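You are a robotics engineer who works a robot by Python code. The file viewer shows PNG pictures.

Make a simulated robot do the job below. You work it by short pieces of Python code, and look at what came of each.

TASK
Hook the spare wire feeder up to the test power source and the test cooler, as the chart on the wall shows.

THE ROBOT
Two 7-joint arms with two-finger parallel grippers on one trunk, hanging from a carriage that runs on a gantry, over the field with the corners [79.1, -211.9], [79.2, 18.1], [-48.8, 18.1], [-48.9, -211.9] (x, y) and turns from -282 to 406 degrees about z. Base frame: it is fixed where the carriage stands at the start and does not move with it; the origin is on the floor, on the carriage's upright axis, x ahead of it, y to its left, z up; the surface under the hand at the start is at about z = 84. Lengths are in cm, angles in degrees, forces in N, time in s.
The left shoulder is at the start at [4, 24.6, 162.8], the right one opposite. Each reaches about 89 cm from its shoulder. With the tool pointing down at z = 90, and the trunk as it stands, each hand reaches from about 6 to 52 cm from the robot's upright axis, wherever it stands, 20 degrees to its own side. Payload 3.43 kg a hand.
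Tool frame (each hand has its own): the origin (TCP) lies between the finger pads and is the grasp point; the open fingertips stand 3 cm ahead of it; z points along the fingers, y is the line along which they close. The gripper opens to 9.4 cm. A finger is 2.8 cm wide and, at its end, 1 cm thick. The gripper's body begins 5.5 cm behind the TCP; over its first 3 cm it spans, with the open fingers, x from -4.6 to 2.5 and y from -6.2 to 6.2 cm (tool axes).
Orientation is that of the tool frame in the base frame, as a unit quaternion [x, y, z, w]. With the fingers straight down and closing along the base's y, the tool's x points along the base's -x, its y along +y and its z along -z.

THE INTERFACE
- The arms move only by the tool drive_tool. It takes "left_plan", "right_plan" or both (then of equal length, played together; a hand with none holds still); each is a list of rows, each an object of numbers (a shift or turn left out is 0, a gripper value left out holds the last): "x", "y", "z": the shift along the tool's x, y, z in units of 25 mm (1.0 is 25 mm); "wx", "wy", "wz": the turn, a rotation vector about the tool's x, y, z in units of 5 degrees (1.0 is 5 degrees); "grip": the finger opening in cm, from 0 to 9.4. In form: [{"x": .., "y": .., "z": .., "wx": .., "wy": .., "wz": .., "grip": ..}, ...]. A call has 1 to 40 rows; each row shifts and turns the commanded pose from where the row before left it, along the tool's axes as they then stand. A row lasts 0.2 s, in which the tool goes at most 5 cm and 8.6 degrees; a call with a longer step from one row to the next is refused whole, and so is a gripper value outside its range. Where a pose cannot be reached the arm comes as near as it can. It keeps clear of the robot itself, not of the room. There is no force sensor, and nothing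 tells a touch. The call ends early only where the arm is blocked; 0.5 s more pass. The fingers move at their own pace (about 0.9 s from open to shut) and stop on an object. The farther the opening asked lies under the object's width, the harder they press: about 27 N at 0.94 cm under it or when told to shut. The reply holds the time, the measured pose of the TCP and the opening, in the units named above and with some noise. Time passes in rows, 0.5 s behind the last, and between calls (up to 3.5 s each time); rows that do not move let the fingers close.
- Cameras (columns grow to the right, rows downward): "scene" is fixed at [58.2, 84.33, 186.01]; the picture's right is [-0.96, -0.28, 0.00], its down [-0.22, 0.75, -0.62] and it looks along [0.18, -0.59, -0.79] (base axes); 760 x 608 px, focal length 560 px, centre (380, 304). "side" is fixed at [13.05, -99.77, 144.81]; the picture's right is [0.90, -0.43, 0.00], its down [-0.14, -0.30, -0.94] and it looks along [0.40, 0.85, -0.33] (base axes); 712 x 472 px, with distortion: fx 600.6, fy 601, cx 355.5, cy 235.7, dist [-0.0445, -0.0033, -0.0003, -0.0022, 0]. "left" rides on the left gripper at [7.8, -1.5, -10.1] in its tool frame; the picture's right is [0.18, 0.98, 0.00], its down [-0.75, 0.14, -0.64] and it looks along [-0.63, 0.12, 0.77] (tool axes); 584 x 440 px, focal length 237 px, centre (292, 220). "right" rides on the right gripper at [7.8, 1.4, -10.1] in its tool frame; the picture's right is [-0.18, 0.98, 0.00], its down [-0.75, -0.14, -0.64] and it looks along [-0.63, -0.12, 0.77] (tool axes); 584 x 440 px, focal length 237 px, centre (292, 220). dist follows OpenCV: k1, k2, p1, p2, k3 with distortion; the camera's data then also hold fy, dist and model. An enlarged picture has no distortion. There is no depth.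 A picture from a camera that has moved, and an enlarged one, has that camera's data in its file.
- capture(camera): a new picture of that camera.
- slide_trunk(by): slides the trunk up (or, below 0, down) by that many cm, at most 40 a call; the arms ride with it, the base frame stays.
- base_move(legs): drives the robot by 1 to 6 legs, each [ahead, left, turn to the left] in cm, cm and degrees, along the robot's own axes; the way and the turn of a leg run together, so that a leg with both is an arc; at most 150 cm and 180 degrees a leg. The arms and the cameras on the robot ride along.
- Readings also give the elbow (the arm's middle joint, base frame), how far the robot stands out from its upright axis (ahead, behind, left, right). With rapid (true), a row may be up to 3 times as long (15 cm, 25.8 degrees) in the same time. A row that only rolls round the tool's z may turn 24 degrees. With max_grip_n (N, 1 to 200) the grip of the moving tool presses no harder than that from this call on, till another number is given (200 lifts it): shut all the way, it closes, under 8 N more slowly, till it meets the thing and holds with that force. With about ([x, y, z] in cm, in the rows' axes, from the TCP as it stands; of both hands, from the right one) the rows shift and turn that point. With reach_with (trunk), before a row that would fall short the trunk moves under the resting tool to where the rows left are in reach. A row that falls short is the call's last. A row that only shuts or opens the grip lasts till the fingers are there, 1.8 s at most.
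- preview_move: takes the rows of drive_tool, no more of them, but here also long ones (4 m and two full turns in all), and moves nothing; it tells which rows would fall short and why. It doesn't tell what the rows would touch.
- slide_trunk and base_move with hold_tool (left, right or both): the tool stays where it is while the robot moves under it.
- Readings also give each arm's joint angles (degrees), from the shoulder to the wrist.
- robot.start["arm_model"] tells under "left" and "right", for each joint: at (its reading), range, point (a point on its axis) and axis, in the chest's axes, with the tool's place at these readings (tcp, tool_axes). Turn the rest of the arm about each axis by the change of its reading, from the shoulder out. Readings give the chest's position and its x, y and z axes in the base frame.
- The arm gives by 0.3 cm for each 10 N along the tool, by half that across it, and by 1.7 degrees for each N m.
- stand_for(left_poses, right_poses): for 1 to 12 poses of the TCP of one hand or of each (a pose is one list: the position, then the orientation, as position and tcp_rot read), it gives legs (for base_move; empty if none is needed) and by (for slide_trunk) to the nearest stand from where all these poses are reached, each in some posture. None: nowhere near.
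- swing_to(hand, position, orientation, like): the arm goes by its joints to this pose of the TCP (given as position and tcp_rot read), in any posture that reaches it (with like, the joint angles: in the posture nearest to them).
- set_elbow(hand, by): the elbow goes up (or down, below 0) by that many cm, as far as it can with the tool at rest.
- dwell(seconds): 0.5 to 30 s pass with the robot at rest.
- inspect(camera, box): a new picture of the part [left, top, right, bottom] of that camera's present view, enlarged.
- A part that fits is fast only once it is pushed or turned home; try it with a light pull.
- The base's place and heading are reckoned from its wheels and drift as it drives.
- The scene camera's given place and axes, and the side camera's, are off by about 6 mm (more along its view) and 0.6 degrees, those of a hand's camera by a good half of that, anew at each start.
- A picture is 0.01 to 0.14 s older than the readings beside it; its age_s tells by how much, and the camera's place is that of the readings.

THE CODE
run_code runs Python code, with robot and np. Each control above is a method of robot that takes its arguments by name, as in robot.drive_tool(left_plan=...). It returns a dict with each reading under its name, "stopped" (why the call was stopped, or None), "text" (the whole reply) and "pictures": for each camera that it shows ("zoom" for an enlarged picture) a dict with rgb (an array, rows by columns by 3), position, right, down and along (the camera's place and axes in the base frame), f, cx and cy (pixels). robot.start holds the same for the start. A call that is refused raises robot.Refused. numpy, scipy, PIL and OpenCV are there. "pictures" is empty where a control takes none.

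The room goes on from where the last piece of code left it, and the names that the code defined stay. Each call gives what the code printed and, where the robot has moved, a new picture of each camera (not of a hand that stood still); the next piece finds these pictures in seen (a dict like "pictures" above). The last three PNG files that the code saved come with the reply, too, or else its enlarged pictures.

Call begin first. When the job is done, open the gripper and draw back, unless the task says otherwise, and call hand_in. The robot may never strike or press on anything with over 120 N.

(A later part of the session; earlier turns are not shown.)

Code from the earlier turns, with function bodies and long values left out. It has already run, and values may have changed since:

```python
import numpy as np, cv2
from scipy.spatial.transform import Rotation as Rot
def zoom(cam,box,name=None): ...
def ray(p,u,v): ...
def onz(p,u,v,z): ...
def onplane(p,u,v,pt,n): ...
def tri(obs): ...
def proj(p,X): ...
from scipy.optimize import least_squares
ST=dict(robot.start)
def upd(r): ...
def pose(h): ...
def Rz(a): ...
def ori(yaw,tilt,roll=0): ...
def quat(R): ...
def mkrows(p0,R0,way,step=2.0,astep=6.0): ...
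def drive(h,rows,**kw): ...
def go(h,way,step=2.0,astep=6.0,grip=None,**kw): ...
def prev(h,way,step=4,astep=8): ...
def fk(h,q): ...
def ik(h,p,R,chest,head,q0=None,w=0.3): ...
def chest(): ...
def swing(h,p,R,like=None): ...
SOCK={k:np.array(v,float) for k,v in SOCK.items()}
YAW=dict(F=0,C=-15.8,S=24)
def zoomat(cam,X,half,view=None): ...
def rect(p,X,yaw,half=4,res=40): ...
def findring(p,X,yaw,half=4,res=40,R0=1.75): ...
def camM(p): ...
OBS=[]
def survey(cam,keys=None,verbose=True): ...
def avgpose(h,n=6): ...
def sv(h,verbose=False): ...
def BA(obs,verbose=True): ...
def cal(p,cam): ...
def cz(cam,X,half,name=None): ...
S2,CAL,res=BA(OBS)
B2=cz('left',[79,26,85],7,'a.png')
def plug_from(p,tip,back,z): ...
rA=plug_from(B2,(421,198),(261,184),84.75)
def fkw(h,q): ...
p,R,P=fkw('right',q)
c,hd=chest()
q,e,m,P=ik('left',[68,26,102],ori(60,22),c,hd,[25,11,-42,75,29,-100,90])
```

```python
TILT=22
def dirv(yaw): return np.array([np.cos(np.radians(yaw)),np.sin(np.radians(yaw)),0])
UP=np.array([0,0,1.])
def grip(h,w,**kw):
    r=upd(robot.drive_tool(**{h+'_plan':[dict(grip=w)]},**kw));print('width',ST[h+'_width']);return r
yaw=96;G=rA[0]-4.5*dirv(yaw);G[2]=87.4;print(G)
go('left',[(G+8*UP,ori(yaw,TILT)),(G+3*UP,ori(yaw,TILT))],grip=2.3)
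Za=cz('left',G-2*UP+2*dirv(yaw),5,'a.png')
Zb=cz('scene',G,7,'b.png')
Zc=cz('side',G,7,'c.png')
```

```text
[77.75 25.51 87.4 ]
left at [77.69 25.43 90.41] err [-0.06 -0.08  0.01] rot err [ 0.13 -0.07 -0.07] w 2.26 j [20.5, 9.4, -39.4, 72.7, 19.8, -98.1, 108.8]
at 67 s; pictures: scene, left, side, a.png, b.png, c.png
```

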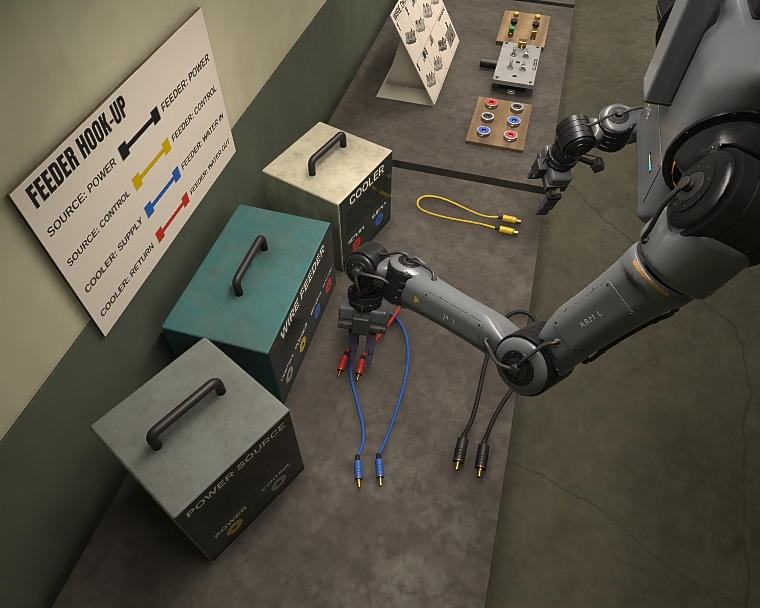

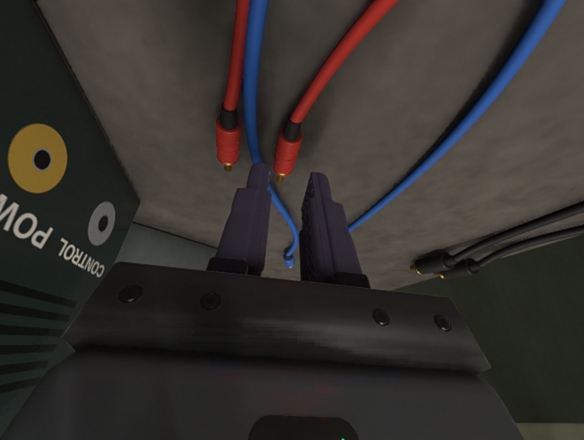

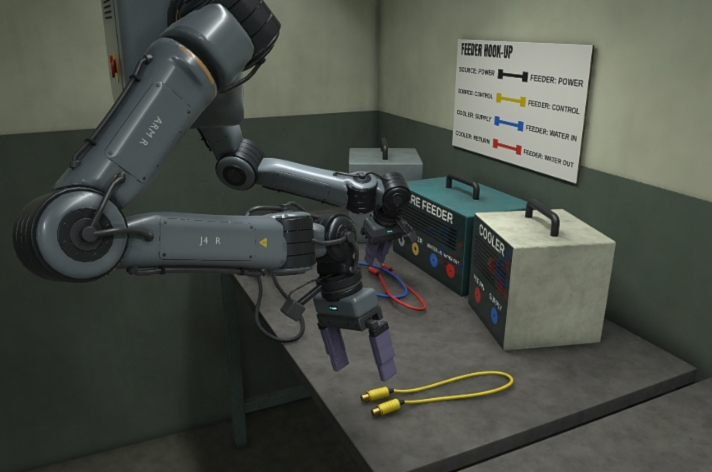

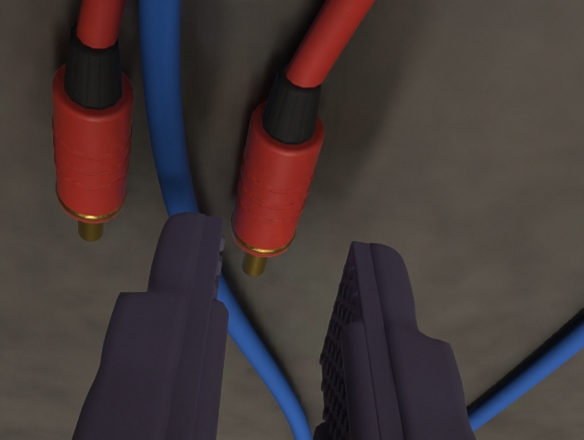

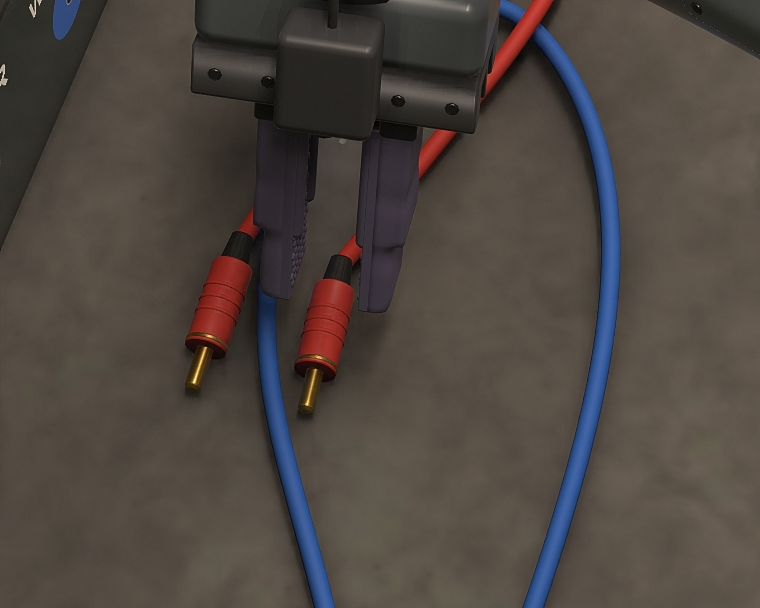

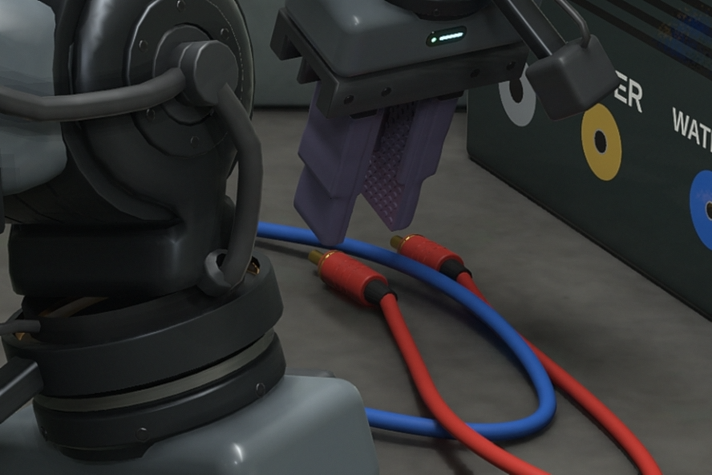

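```python
p,R=pose('left')
for uv in [(222,219),(353,242)]:
    X=onplane(Za,*uv,p+R@[1.4,0,0],R[:,0]);print('finger corner in tool',R.T@(X-p))
print('A tip',tri([(B2,421,198),(Za,253,270)]),'B tip',tri([(B2,396,322),(Za,91,234)]))
print('A boot',tri([(B2,221,180),(Za,301,72)]),'B boot',tri([(B2,214,298),(Za,97,36)]))
for uv in [(253,270),(292,128)]: print(onz(Za,*uv,84.75))
```

```text
finger corner in tool [ 1.4  -1.5   3.07]
finger corner in tool [1.4  0.98 3.06]
A tip (array([77.56, 30.13, 84.33]), array([0.19, 0.19])) B tip (array([81.71, 30.3 , 84.25]), array([0.18, 0.18]))
A boot (array([78.15, 23.93, 84.36]), array([0.17, 0.17])) B boot (array([81.8 , 24.1 , 84.75]), array([0.17, 0.17]))
[77.81 29.71 84.75]
[78.15 25.01 84.75]
at 67 s; pictures: none, as the robot has not moved
```

```python
def uvn(p,u,v): return np.array([(u-p['cx'])/p['f'],(v-p['cy'])/p['f']])
def uncal(q,cam):
    c=CAL[cam];M=camM(q)@Rot.from_rotvec(np.radians(c[3:])).as_matrix().T;return q['position']-M@c[:3],M
EX=[]
for k,pp,uv in [('At',B2,(421,198)),('At',Za,(253,270)),('Bt',B2,(396,322)),('Bt',Za,(91,234)),('Ab',B2,(221,180)),('Ab',Za,(302,74)),('Bb',B2,(214,298)),('Bb',Za,(97,38))]:
    pos,M=uncal(pp,'left');EX.append(dict(cam='left',k=k,uv=uvn(pp,*uv),pos=pos,M=M))
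vs={id(o['pos']):o for o in OBS if 'tp' in o}.values()
CIT=dict(left=(np.mean([o['tR'].T@(o['pos']-o['tp']) for o in vs],0),Rot.from_matrix([o['tR'].T@o['M'] for o in vs]).mean().as_matrix()));print(CIT)
FING=[(uvn(Za,222,219),-1),(uvn(Za,353,242),1)]
def BA2(obs,verbose=True):
    ks=sorted(set(o['k'] for o in obs));cams=['left','right']
    x0=np.r_[np.concatenate([SOCK.get(k,[80,27,84.7]) for k in ks]),np.zeros(12),1.2,1.71];n=3*len(ks)
    def f(x,full=False):
        r=[]
        for o in obs:
            X=x[3*ks.index(o['k']):][:3];c=x[n+6*cams.index(o['cam']):][:6]
            d=Rot.from_rotvec(np.radians(c[3:])).as_matrix().T@(o['M'].T@(X-o['pos'])-c[:3])
            r.append(np.r_[(d[:2]/d[2]-o['uv'])*d[2],(o['rad']/o['dep']*d[2]-x[-1])/1.75*d[2]*.4 if 'rad' in o else 0])
        c=x[n:n+6];rf=[]
        for uv,s in FING:
            d=Rot.from_rotvec(np.radians(c[3:])).as_matrix().T@(CIT['left'][1].T@(np.array([1.4,s*x[-2],3])-CIT['left'][0])-c[:3]);rf+=list((d[:2]/d[2]-uv)*d[2]/[.02,.08])
        r=np.array(r)
        if full: return r,rf
        return np.r_[r.ravel()/.06,rf,x[n:n+12]/.3,(x[:n]-x0[:n])/10]
    s=least_squares(f,x0,loss='soft_l1');r,rf=f(s.x,True);sd=np.sqrt(np.diag(np.linalg.inv(s.jac.T@s.jac)))
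    for i,k in enumerate(ks): print(k,s.x[3*i:3*i+3],sd[3*i:3*i+3])
    print('left',s.x[n:n+6],sd[n:n+6],'\nright',s.x[n+6:n+12],'rad',s.x[-2:],'rms',r.std(0),np.array(rf))
    return {k:s.x[3*i:3*i+3] for i,k in enumerate(ks)},dict(left=s.x[n:n+6],right=s.x[n+6:n+12]),r
S2,CAL2,res=BA2(OBS+EX);print(res[-8:])
```

```text
{'left': (array([  7.81,  -1.43, -10.14]), array([[ 0.18, -0.75, -0.63],
       [ 0.98,  0.14,  0.12],
       [ 0.  , -0.64,  0.77]]))}
Ab [78.08 24.02 84.54] [0.06 0.06 0.13]
At [77.51 30.2  84.46] [0.08 0.07 0.12]
Bb [81.74 24.21 84.89] [0.08 0.06 0.13]
Bt [81.67 30.4  84.36] [0.09 0.08 0.12]
Cret [88.   -3.41 89.06] [0.09 0.06 0.08]
Csup [ 85.09 -13.05  89.  ] [0.08 0.08 0.1 ]
Fctl [90.16 34.61 89.01] [0.05 0.04 0.06]
Fin [90.08 18.13 89.1 ] [0.06 0.04 0.07]
Fout [90.14 10.6  89.09] [0.06 0.04 0.07]
Fpow [90.14 27.11 89.02] [0.05 0.04 0.07]
Sctl [83.99 55.64 88.96] [0.07 0.04 0.08]
Spow [88.63 64.92 88.69] [0.13 0.08 0.12]
left [ 0.21 -0.37  0.43 -0.08  0.4  -0.  ] [0.02 0.07 0.06 0.11 0.07 0.05] 
right [-0.11 -0.08 -0.43 -0.12 -0.01 -0.09] rad [1.24 1.71] rms [0.05 0.11 0.05] [-0.27 -0.38 -0.27 -0.5 ]
[[ 0.01  0.07  0.  ]
 [ 0.08 -0.01  0.  ]
 [ 0.    0.08  0.  ]
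 [ 0.07 -0.01  0.  ]
 [ 0.01  0.04  0.  ]
 [ 0.04 -0.01  0.  ]
 [ 0.    0.07  0.  ]
 [ 0.07 -0.01  0.  ]]
at 67 s; pictures: none, as the robot has not moved
```

```python
CAL=CAL2
for k in SOCK: SOCK[k]=S2[k]
At,Ab=S2['At'],S2['Ab'];d=At-Ab;yaw=np.degrees(np.arctan2(d[1],d[0]));print(yaw)
G=At-4.6*dirv(yaw);G[2]=87.3
go('left',[(G+1*UP,ori(yaw,TILT)),(G,ori(yaw,TILT))],step=1)
Za=cz('left',G-2*UP+1*dirv(yaw),4,'a.png')
Zb=cz('scene',G-2*UP,5,'b.png')
Zc=cz('side',G-2*UP,5,'c.png')
```

```text
95.25038438581011
left at [78.14 25.72 87.8 ] err [0.2 0.1 0.5] rot err [-0.36 -0.51  0.27] w 2.18 j [20.4, 7.6, -37.9, 67.2, 19.5, -92.6, 108.1]
at 68 s; pictures: scene, left, side, a.png, b.png, c.png
```

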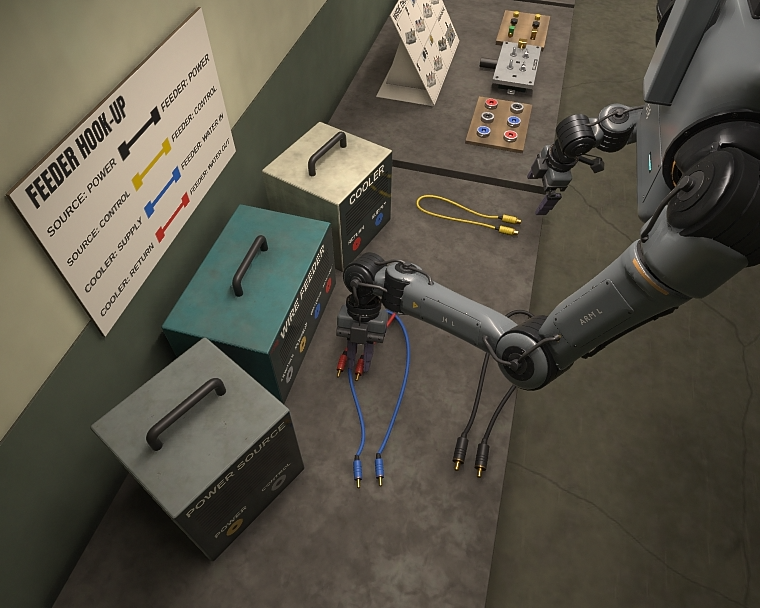

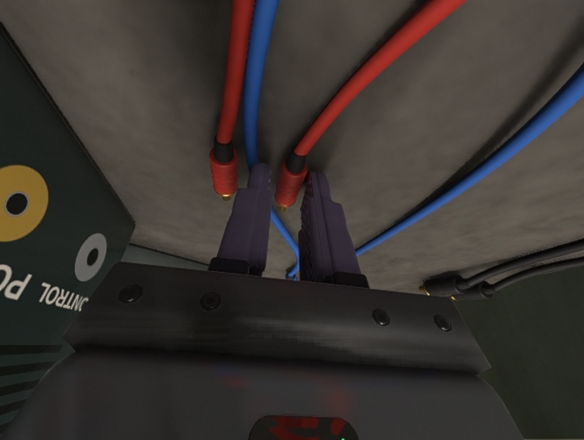

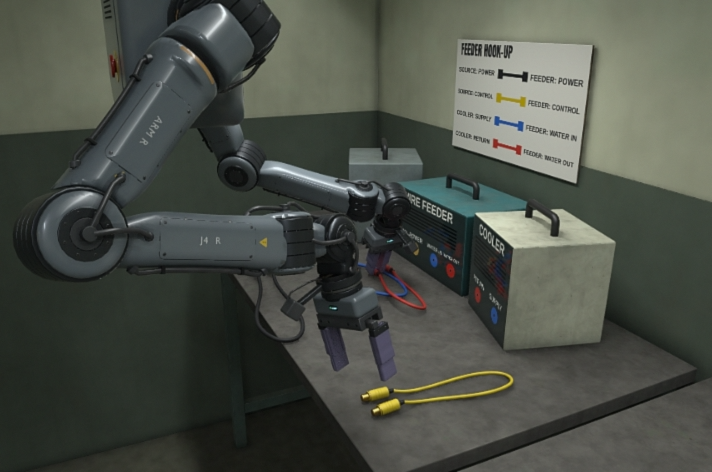

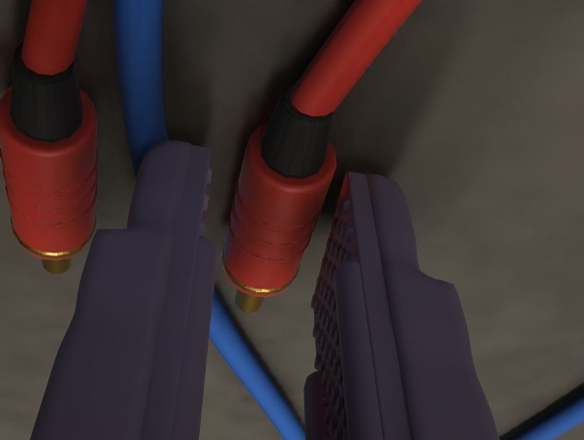

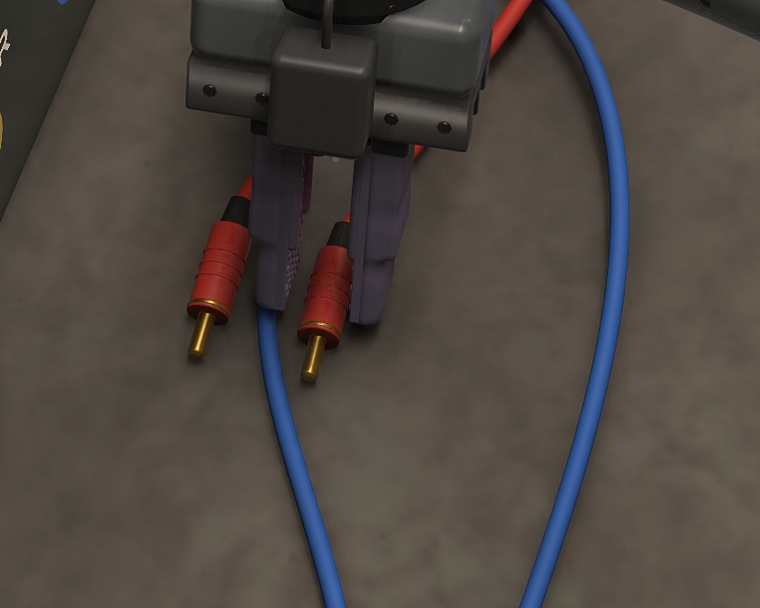

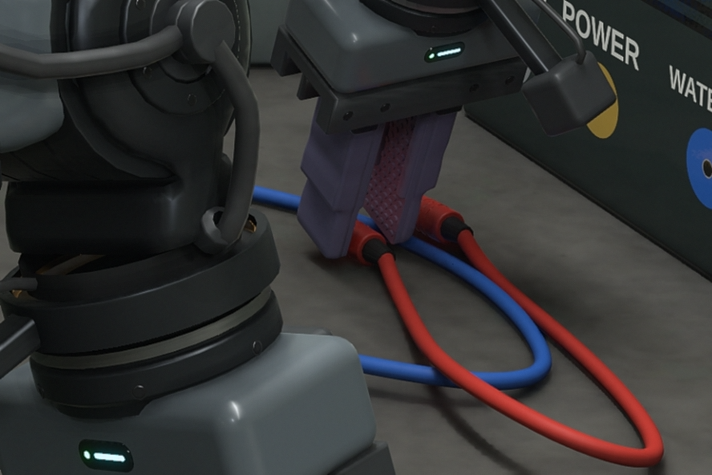

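```python
CMD={'left':(G.copy(),ori(yaw,TILT))}
def sync(h): CMD[h]=pose(h)
def mv(h,way,step=2.0,astep=6.0,grip=None,quiet=False,**kw):
    p,R=CMD[h];rows=mkrows(p,R,way,step,astep)
    if grip is not None: rows[0]['grip']=grip
    r=drive(h,rows,**kw)
    CMD[h]=(np.array(way[-1][0],float),way[-1][1])
    p,R=pose(h)
    if not quiet: print(h,'at',p,'err',p-way[-1][0],'rot err',np.degrees(Rot.from_matrix(R@way[-1][1].T).as_rotvec()),'w',ST[h+'_width'],'j',ST[h+'_joint angles'])
    if r.get('stopped'): sync(h);raise RuntimeError(r['stopped'])
    return r
R0=ori(yaw,TILT)
mv('left',[(G+1.0*UP,R0)],step=1)
G2=G+[-0.3,-0.1,0]
mv('left',[(G2+1.0*UP,R0)],step=1,grip=1.9)
Za=cz('left',G-2*UP+1*dirv(yaw),4,'a.png')
```

```text
left at [78.09 25.74 88.34] err [0.15 0.12 0.04] rot err [-0.05  0.06 -0.04] w 2.27 j [20.7, 7.9, -38.3, 68.0, 19.6, -94.2, 107.8]
left at [77.7  25.54 88.43] err [0.06 0.02 0.13] rot err [-0.05  0.06 -0.04] w 1.86 j [20.3, 8.2, -38.7, 68.8, 19.8, -94.5, 108.0]
at 70 s; pictures: scene, left, side, a.png
```

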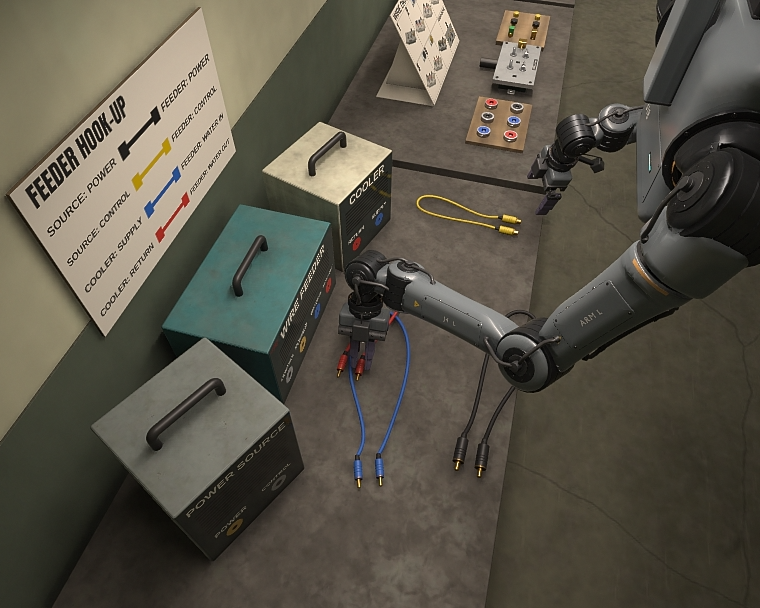

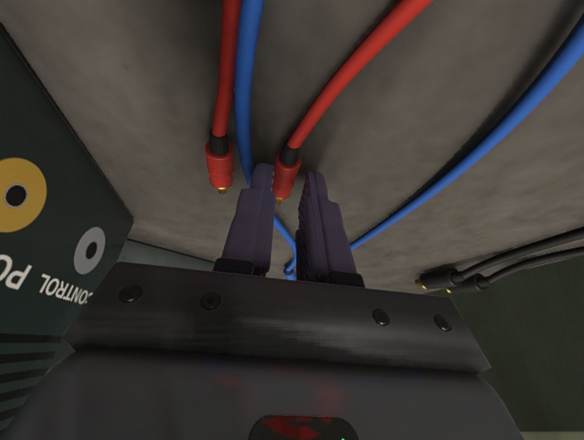

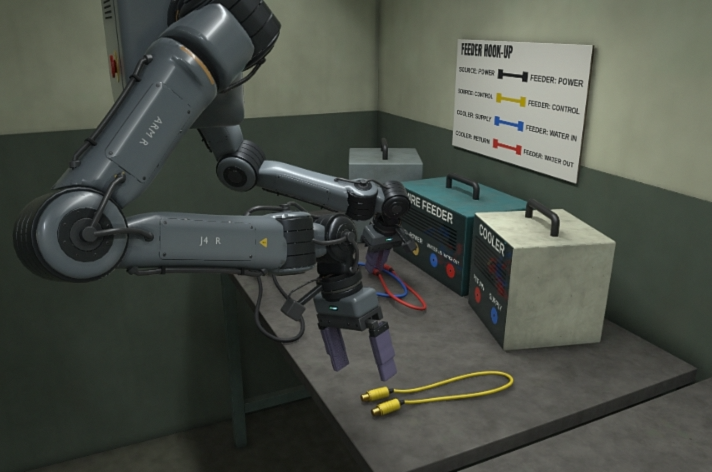

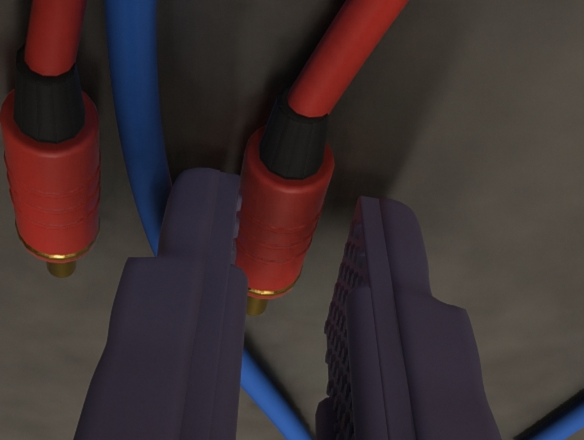

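```python
p,R=pose('left')
print(Rz(-yaw)@(onz(Za,288,170,84.7)-p),Rz(-yaw)@(onz(Za,255,308,84.7)-p))
mv('left',[(G2+[0.05,0,0],R0)],step=0.5)
Za=cz('left',G-2*UP+1*dirv(yaw),4,'a.png')
Zc=cz('side',G-2*UP,5,'c.png')
```

```text
[-0.02 -0.25 -3.73] [ 4.49 -0.25 -3.73]
left at [78.01 25.57 87.28] err [ 0.32  0.05 -0.02] rot err [-0.05  0.06 -0.04] w 1.86 j [20.6, 7.2, -38.3, 65.9, 19.7, -92.4, 108.0]
at 71 s; pictures: scene, left, side, a.png, c.png
```

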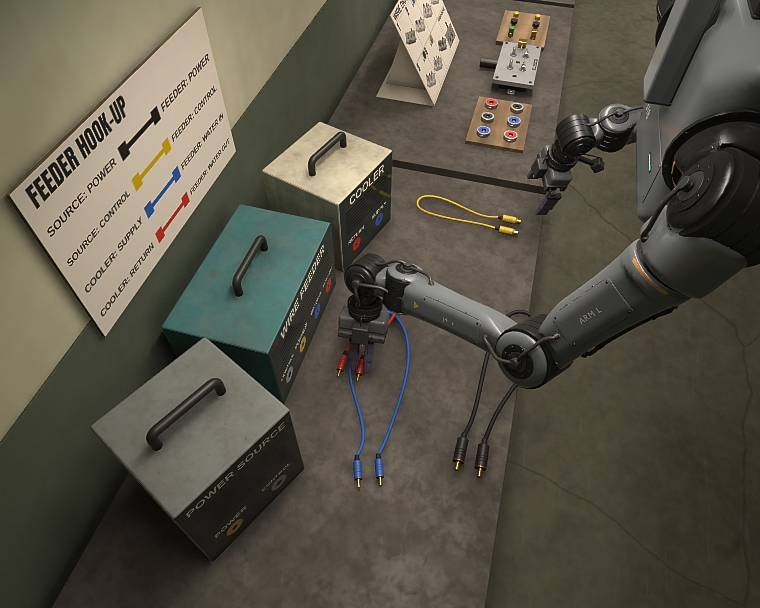

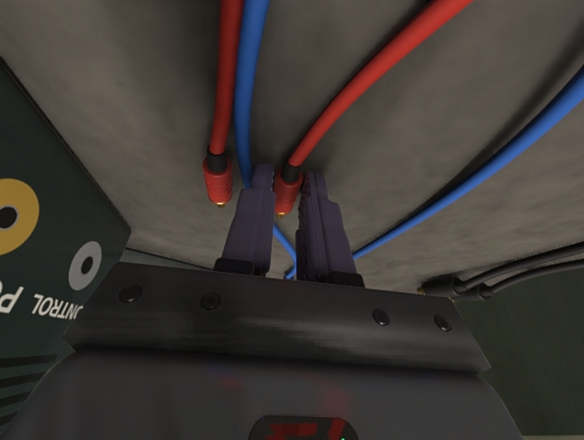

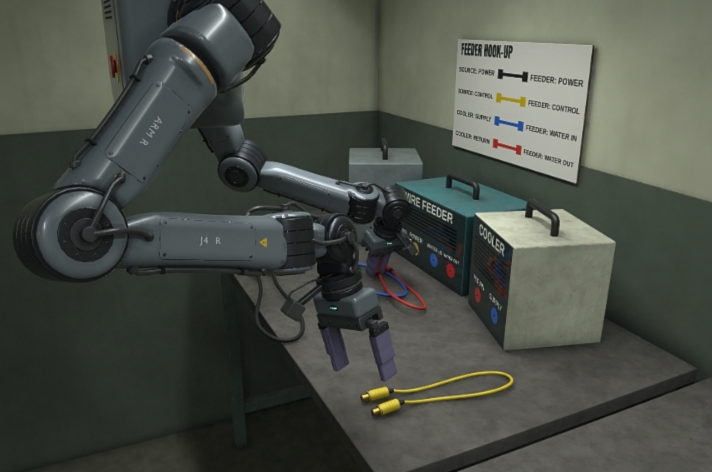

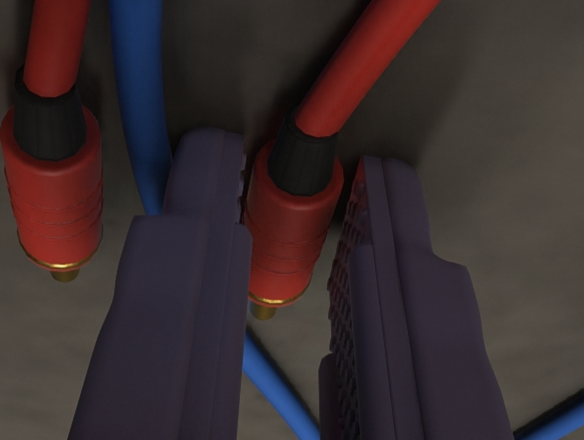

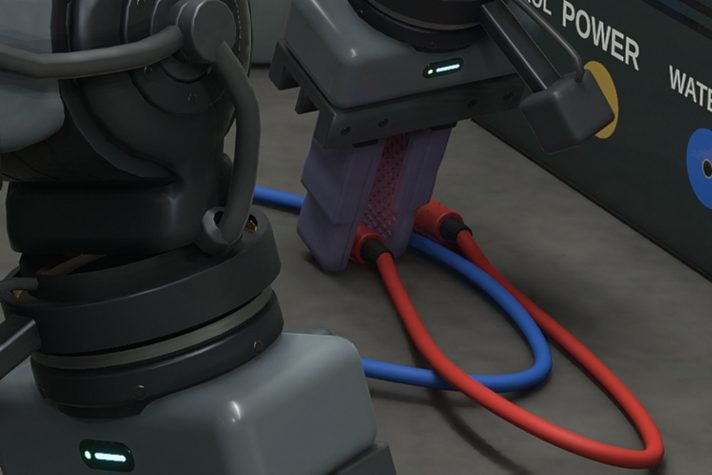

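```python
def camtool(h='left'):
    v=robot.capture(camera=h)['pictures'][h];R=camM(v)@CIT[h][1].T;return v['position']-R@CIT[h][0],R
print(camtool()[0])
G2=G2+[0.05,0,0]
for dz in (0.15,0.3,0.45):
    mv('left',[(G2-dz*UP,R0)],step=0.5);print('  cam',camtool()[0])
mv('left',[(G2,R0)],step=0.5);print('  cam',camtool()[0])
```

```text
[77.76 25.59 87.4 ]
left at [78.01 25.57 87.28] err [0.32 0.05 0.13] rot err [-0.04 -0.13  0.09] w 1.86 j [20.6, 7.1, -38.3, 65.8, 19.7, -92.4, 108.0]
  cam [77.76 25.59 87.39]
left at [78.01 25.57 87.27] err [0.32 0.05 0.27] rot err [0.04 0.13 0.06] w 1.86 j [20.7, 7.1, -38.3, 65.8, 19.7, -92.4, 108.0]
  cam [77.76 25.6  87.39]
left at [78.01 25.57 87.27] err [0.32 0.05 0.42] rot err [ 0.03 -0.05  0.11] w 1.86 j [20.6, 7.1, -38.3, 65.9, 19.7, -92.4, 108.0]
  cam [77.76 25.59 87.39]
left at [77.99 25.58 87.28] err [ 0.3   0.06 -0.02] rot err [-0.05  0.03  0.12] w 1.87 j [20.5, 7.2, -38.3, 66.1, 19.8, -92.5, 107.9]
  cam [77.73 25.6  87.4 ]
at 73 s; pictures: scene, side
```

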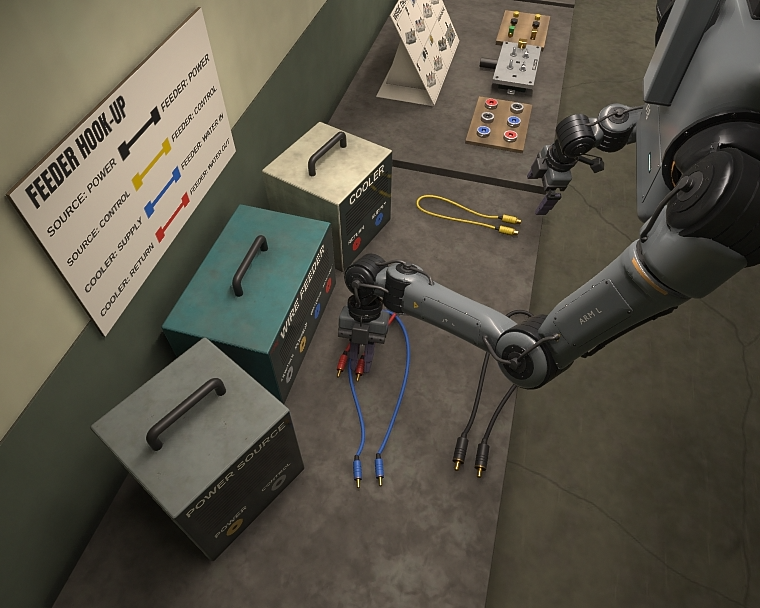

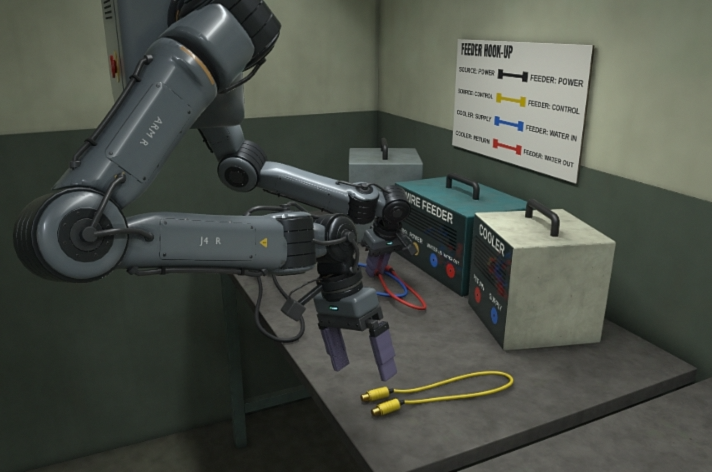

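```python
mv('left',[(G2+[0.1,0,0.17],R0)],step=0.5);print('  cam',camtool()[0])
grip('left',0)
print('  cam',camtool()[0])
mv('left',[(G2+[0.1,0,2.5],R0),(G2+[-4.5,-1,2.5],R0)],step=1);print('  cam',camtool()[0])
p,R=camtool();CMD['left']=(p,R)
Za=cz('left',p-2.6*UP+1*dirv(yaw),3,'a.png')
Zb=cz('scene',p-2*UP,5,'b.png')
```

```text
left at [77.96 25.57 87.49] err [0.17 0.05 0.02] rot err [-0.05  0.03  0.12] w 1.87 j [20.6, 7.3, -38.3, 66.3, 19.8, -92.7, 107.8]
  cam [77.84 25.72 87.46]
width 1.33
  cam [77.83 25.73 87.46]
left at [73.31 24.66 89.82] err [0.12 0.14 0.02] rot err [-0.03  0.01  0.21] w 1.33 j [15.5, 12.8, -43.4, 80.7, 23.3, -100.1, 109.9]
  cam [73.2  24.69 89.78]
at 76 s; pictures: scene, left, side, a.png, b.png
```

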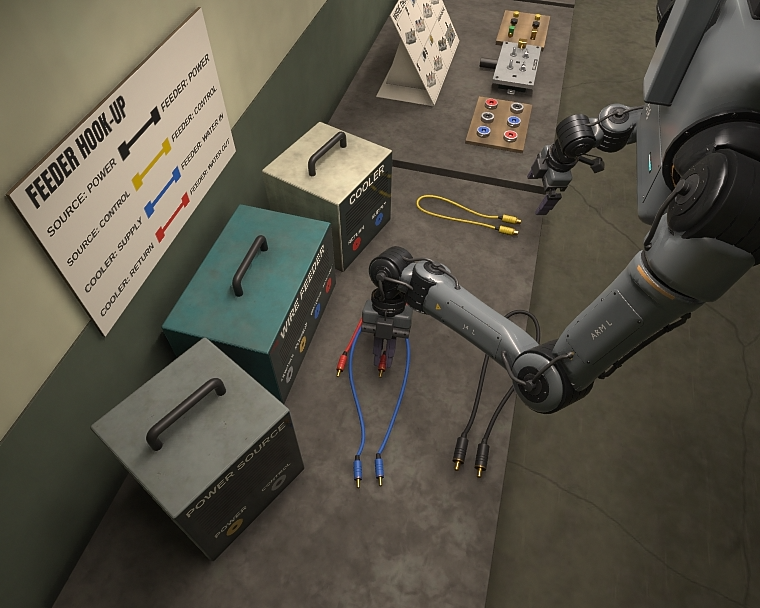

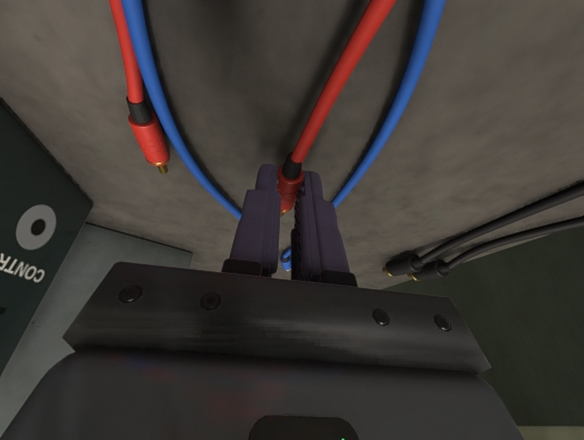

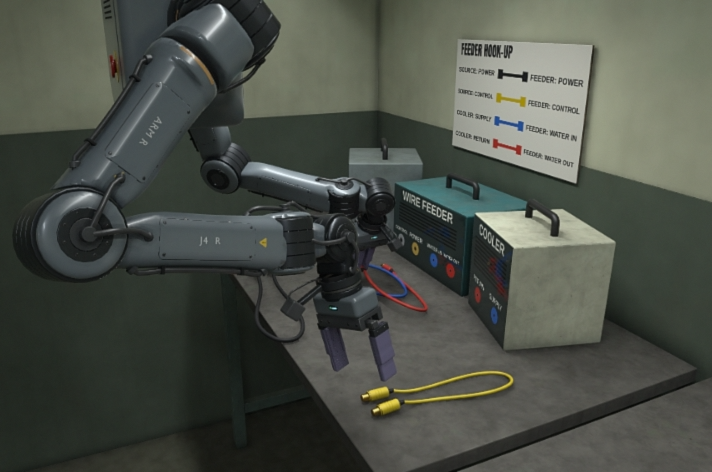

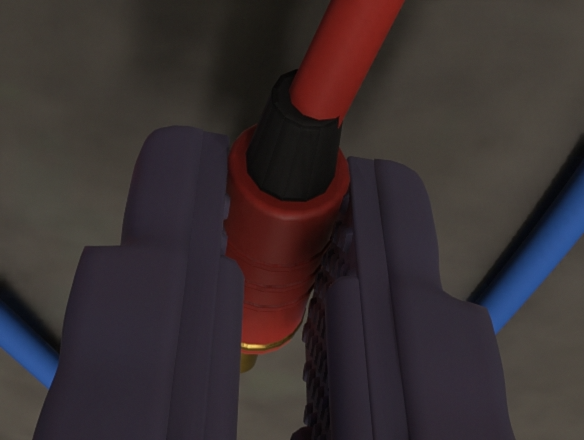

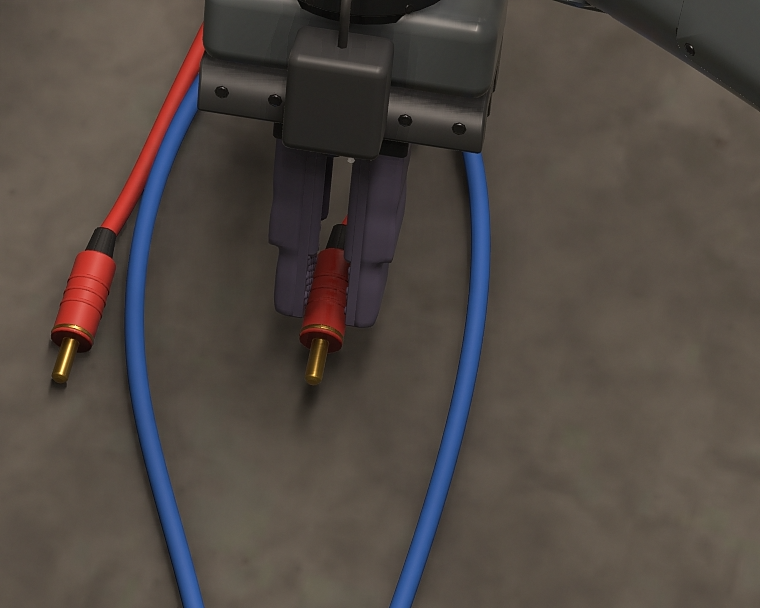

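```python
p,R=CMD['left']
mv('left',[([p[0],p[1],87.5],R0)],step=1)
grip('left',2.4)
mv('left',[([p[0],p[1],92],R0),([78.5,30,92],ori(105,15))])
v=cal(robot.capture(camera='left')['pictures']['left'],'left')
Za=cz('left',[79,30,84.5],8,'a.png')
```

```text
left at [73.42 24.62 87.43] err [ 0.22 -0.07 -0.07] rot err [0.12 0.05 0.04] w 1.33 j [15.3, 11.0, -42.8, 76.0, 23.3, -96.2, 109.7]
width 2.44
left at [78.59 29.79 91.98] err [ 0.09 -0.21 -0.02] rot err [-0.26  0.13 -0.06] w 2.44 j [17.2, 8.9, -25.7, 76.4, 24.4, -98.2, 101.8]
at 80 s; pictures: scene, left, side, a.png
```

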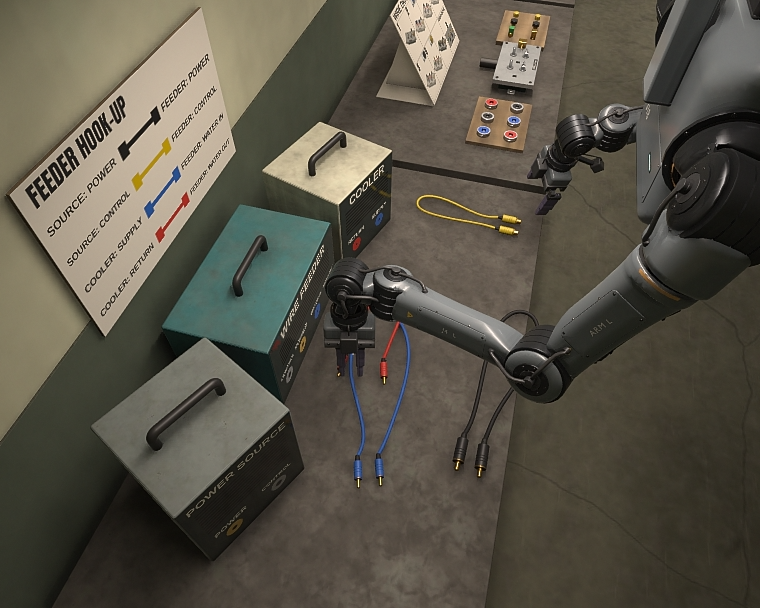

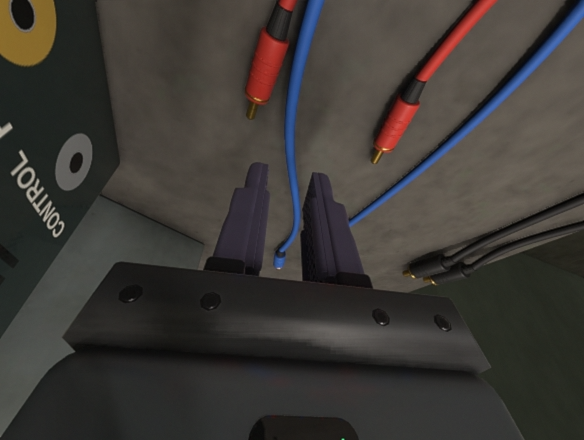

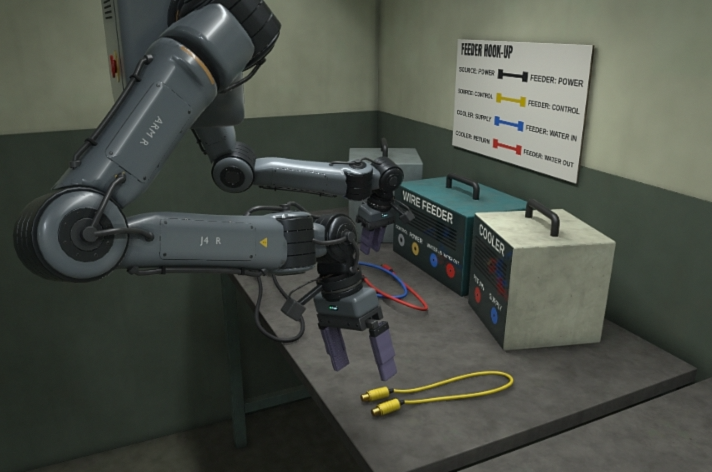

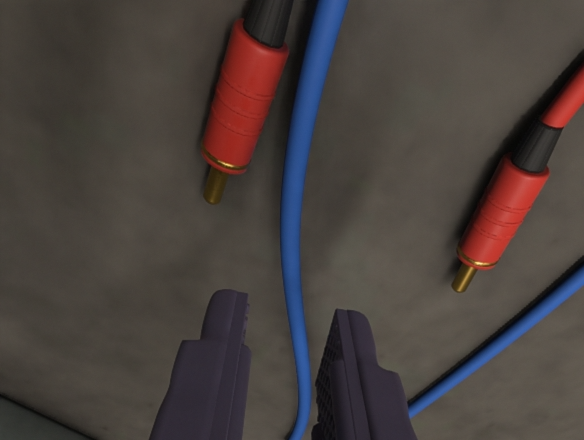

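```python
h1=onz(Za,291,210,84.4);h2=onz(Za,292,280,84.4);print(h1,h2)
d=h2-h1;yb=np.degrees(np.arctan2(d[1],d[0]));print(yb)
Rb=ori(yb,15);G=h1+0.6*d/np.linalg.norm(d);G[2]=87.42
mv('left',[(G+2*UP,Rb),(G,Rb)],step=1,grip=1.8)
grip('left',0,max_grip_n=12)
mv('left',[(G+[0,0,0.6],Rb),(G+[-3.2,-0.5,0.6],ori(yb-10,15)),(G+[-3.2,-0.5,0.05],ori(yb-10,15))],step=1)
grip('left',2.0,max_grip_n=200)
mv('left',[(G+[-3.2,-0.5,4],ori(yb-10,15)),([81.6,25.5,92],ori(92,TILT))])
Za=cz('left',[81,27,84.5],5,'a.png')
```

```text
[79.03 29.38 84.4 ] [77.71 32.11 84.4 ]
115.80359170552963
left at [78.94 29.96 87.19] err [ 0.17  0.04 -0.23] rot err [-0.28  0.12 -0.24] w 1.81 j [19.6, 4.0, -22.4, 63.5, 27.5, -91.1, 106.8]
width 0.62
left at [75.71 29.3  87.38] err [ 0.14 -0.12 -0.09] rot err [-0.05  0.45  0.08] w 0.62 j [13.6, 7.6, -26.3, 73.4, 26.3, -92.7, 102.4]
width 2.03
left at [81.79 25.31 91.96] err [ 0.19 -0.19 -0.04] rot err [-0.22  0.02 -0.01] w 2.03 j [25.7, 6.6, -38.2, 66.2, 21.8, -96.2, 101.0]
at 87 s; pictures: scene, left, side, a.png
```

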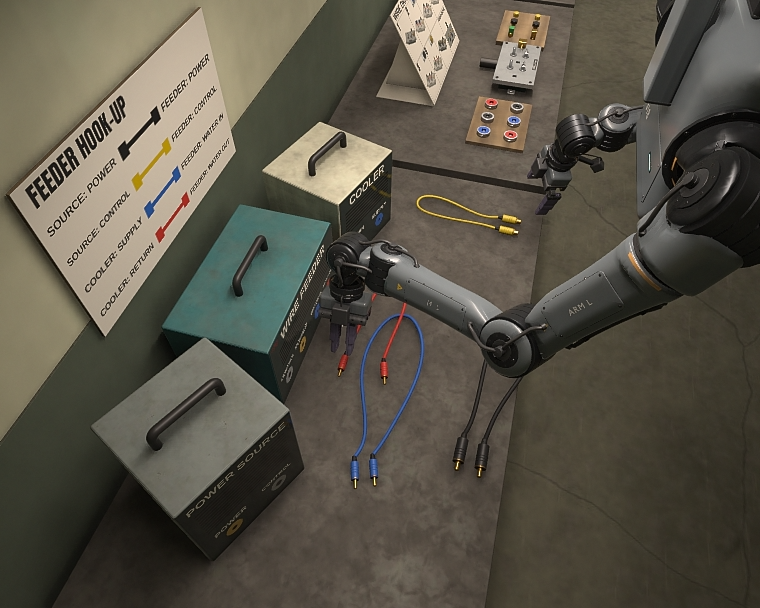

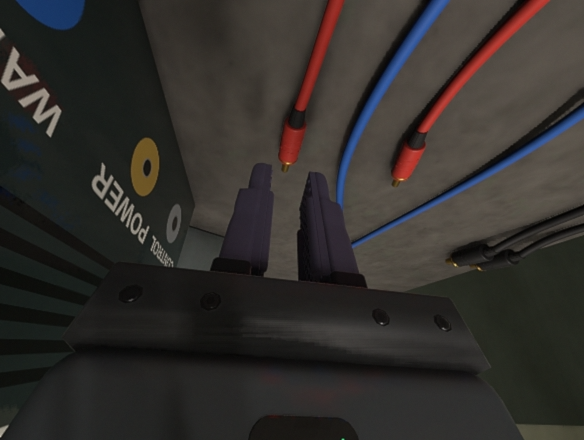

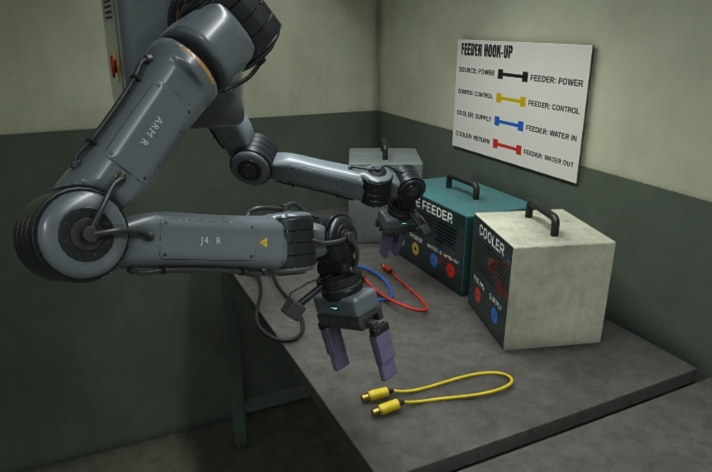

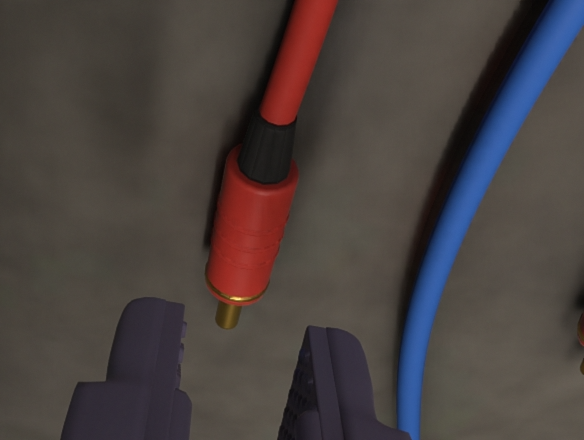

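```python
def sync(h):
    CMD[h]=camtool(h) if h in CIT else pose(h)
def pick(h,tip,yaw,back=4.6,zg=87.47,op=2.6,tilt=None):
    tilt=TILT if tilt is None else tilt
    R=ori(yaw,tilt);G=np.array(tip)-back*dirv(yaw);G[2]=zg
    mv(h,[(G+2*UP,R)],step=1.5,grip=op,quiet=True);sync(h)
    mv(h,[(G,R)],step=.7);print('  cam',camtool(h)[0],'aim',G)
    grip(h,0);return G,R
a,b,d=plug_from(Za,(226,321),(263,170),84.8)
yaw=np.degrees(np.arctan2(d[1],d[0]))
G,R0=pick('left',a,yaw)
mv('left',[(G+[0,0,4],R0)])
way=[([77,14,95],ori(50,TILT)),([75,0,93],ori(YAW['C'],TILT))]
print(prev('left',way))
```

```text
tip [81.65 29.93 84.8 ] back [81.77 25.26 84.8 ] len 4.674985579752077 yaw 91.46456714121723
left at [81.68 25.38 87.57] err [-0.09  0.05  0.1 ] rot err [-0.15  0.2   0.06] w 2.64 j [25.9, 3.5, -36.6, 56.7, 20.9, -88.1, 101.1]
  cam [81.83 25.35 87.38] aim [81.77 25.33 87.47]
width 1.39
left at [81.73 25.43 91.58] err [-0.04  0.1   0.11] rot err [-0.24  0.1   0.12] w 1.39 j [25.6, 6.5, -38.2, 65.7, 22.5, -95.6, 99.9]
every row is in reach
at 91 s; pictures: scene, left, side
```

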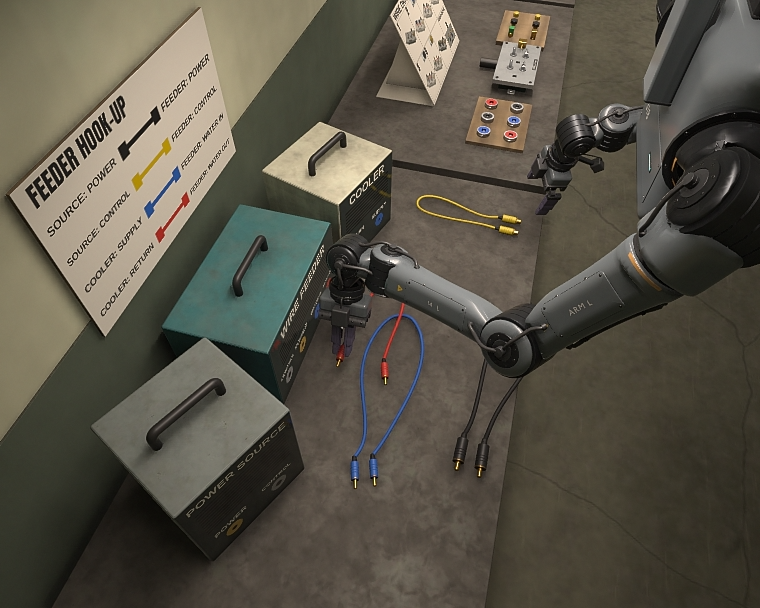

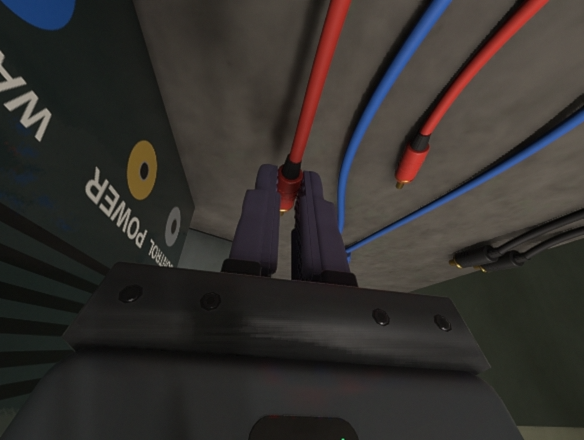

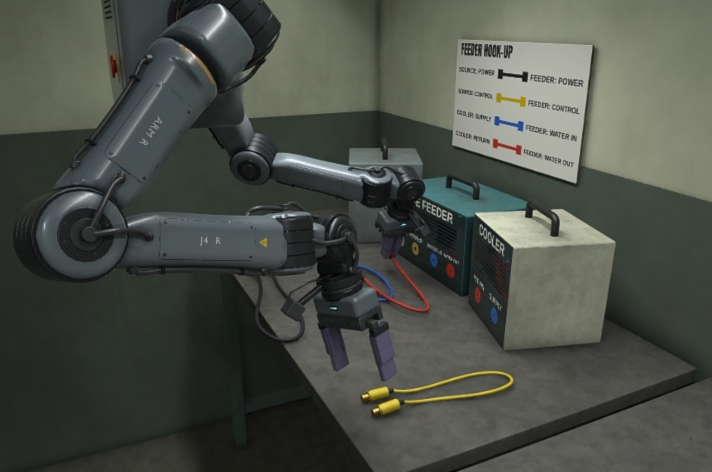

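```python
way=[([80,19,95],ori(40,TILT)),([79,8,95],ori(0,TILT)),([77,-0.1,93],ori(YAW['C'],TILT))]
print(prev('left',way))
mv('left',way)
Za=cz('left',SOCK['Cret']-4*dirv(YAW['C']),6,'a.png')
Zc=cz('side',SOCK['Cret']-4*dirv(YAW['C']),8,'c.png')
```

```text
every row is in reach
left at [76.94  0.06 93.14] err [-0.06  0.16  0.14] rot err [ 0.16  0.31 -0.04] w 1.39 j [22.2, 2.0, -51.0, 78.0, -20.0, -71.4, 54.4]
at 95 s; pictures: scene, left, side, a.png, c.png
```

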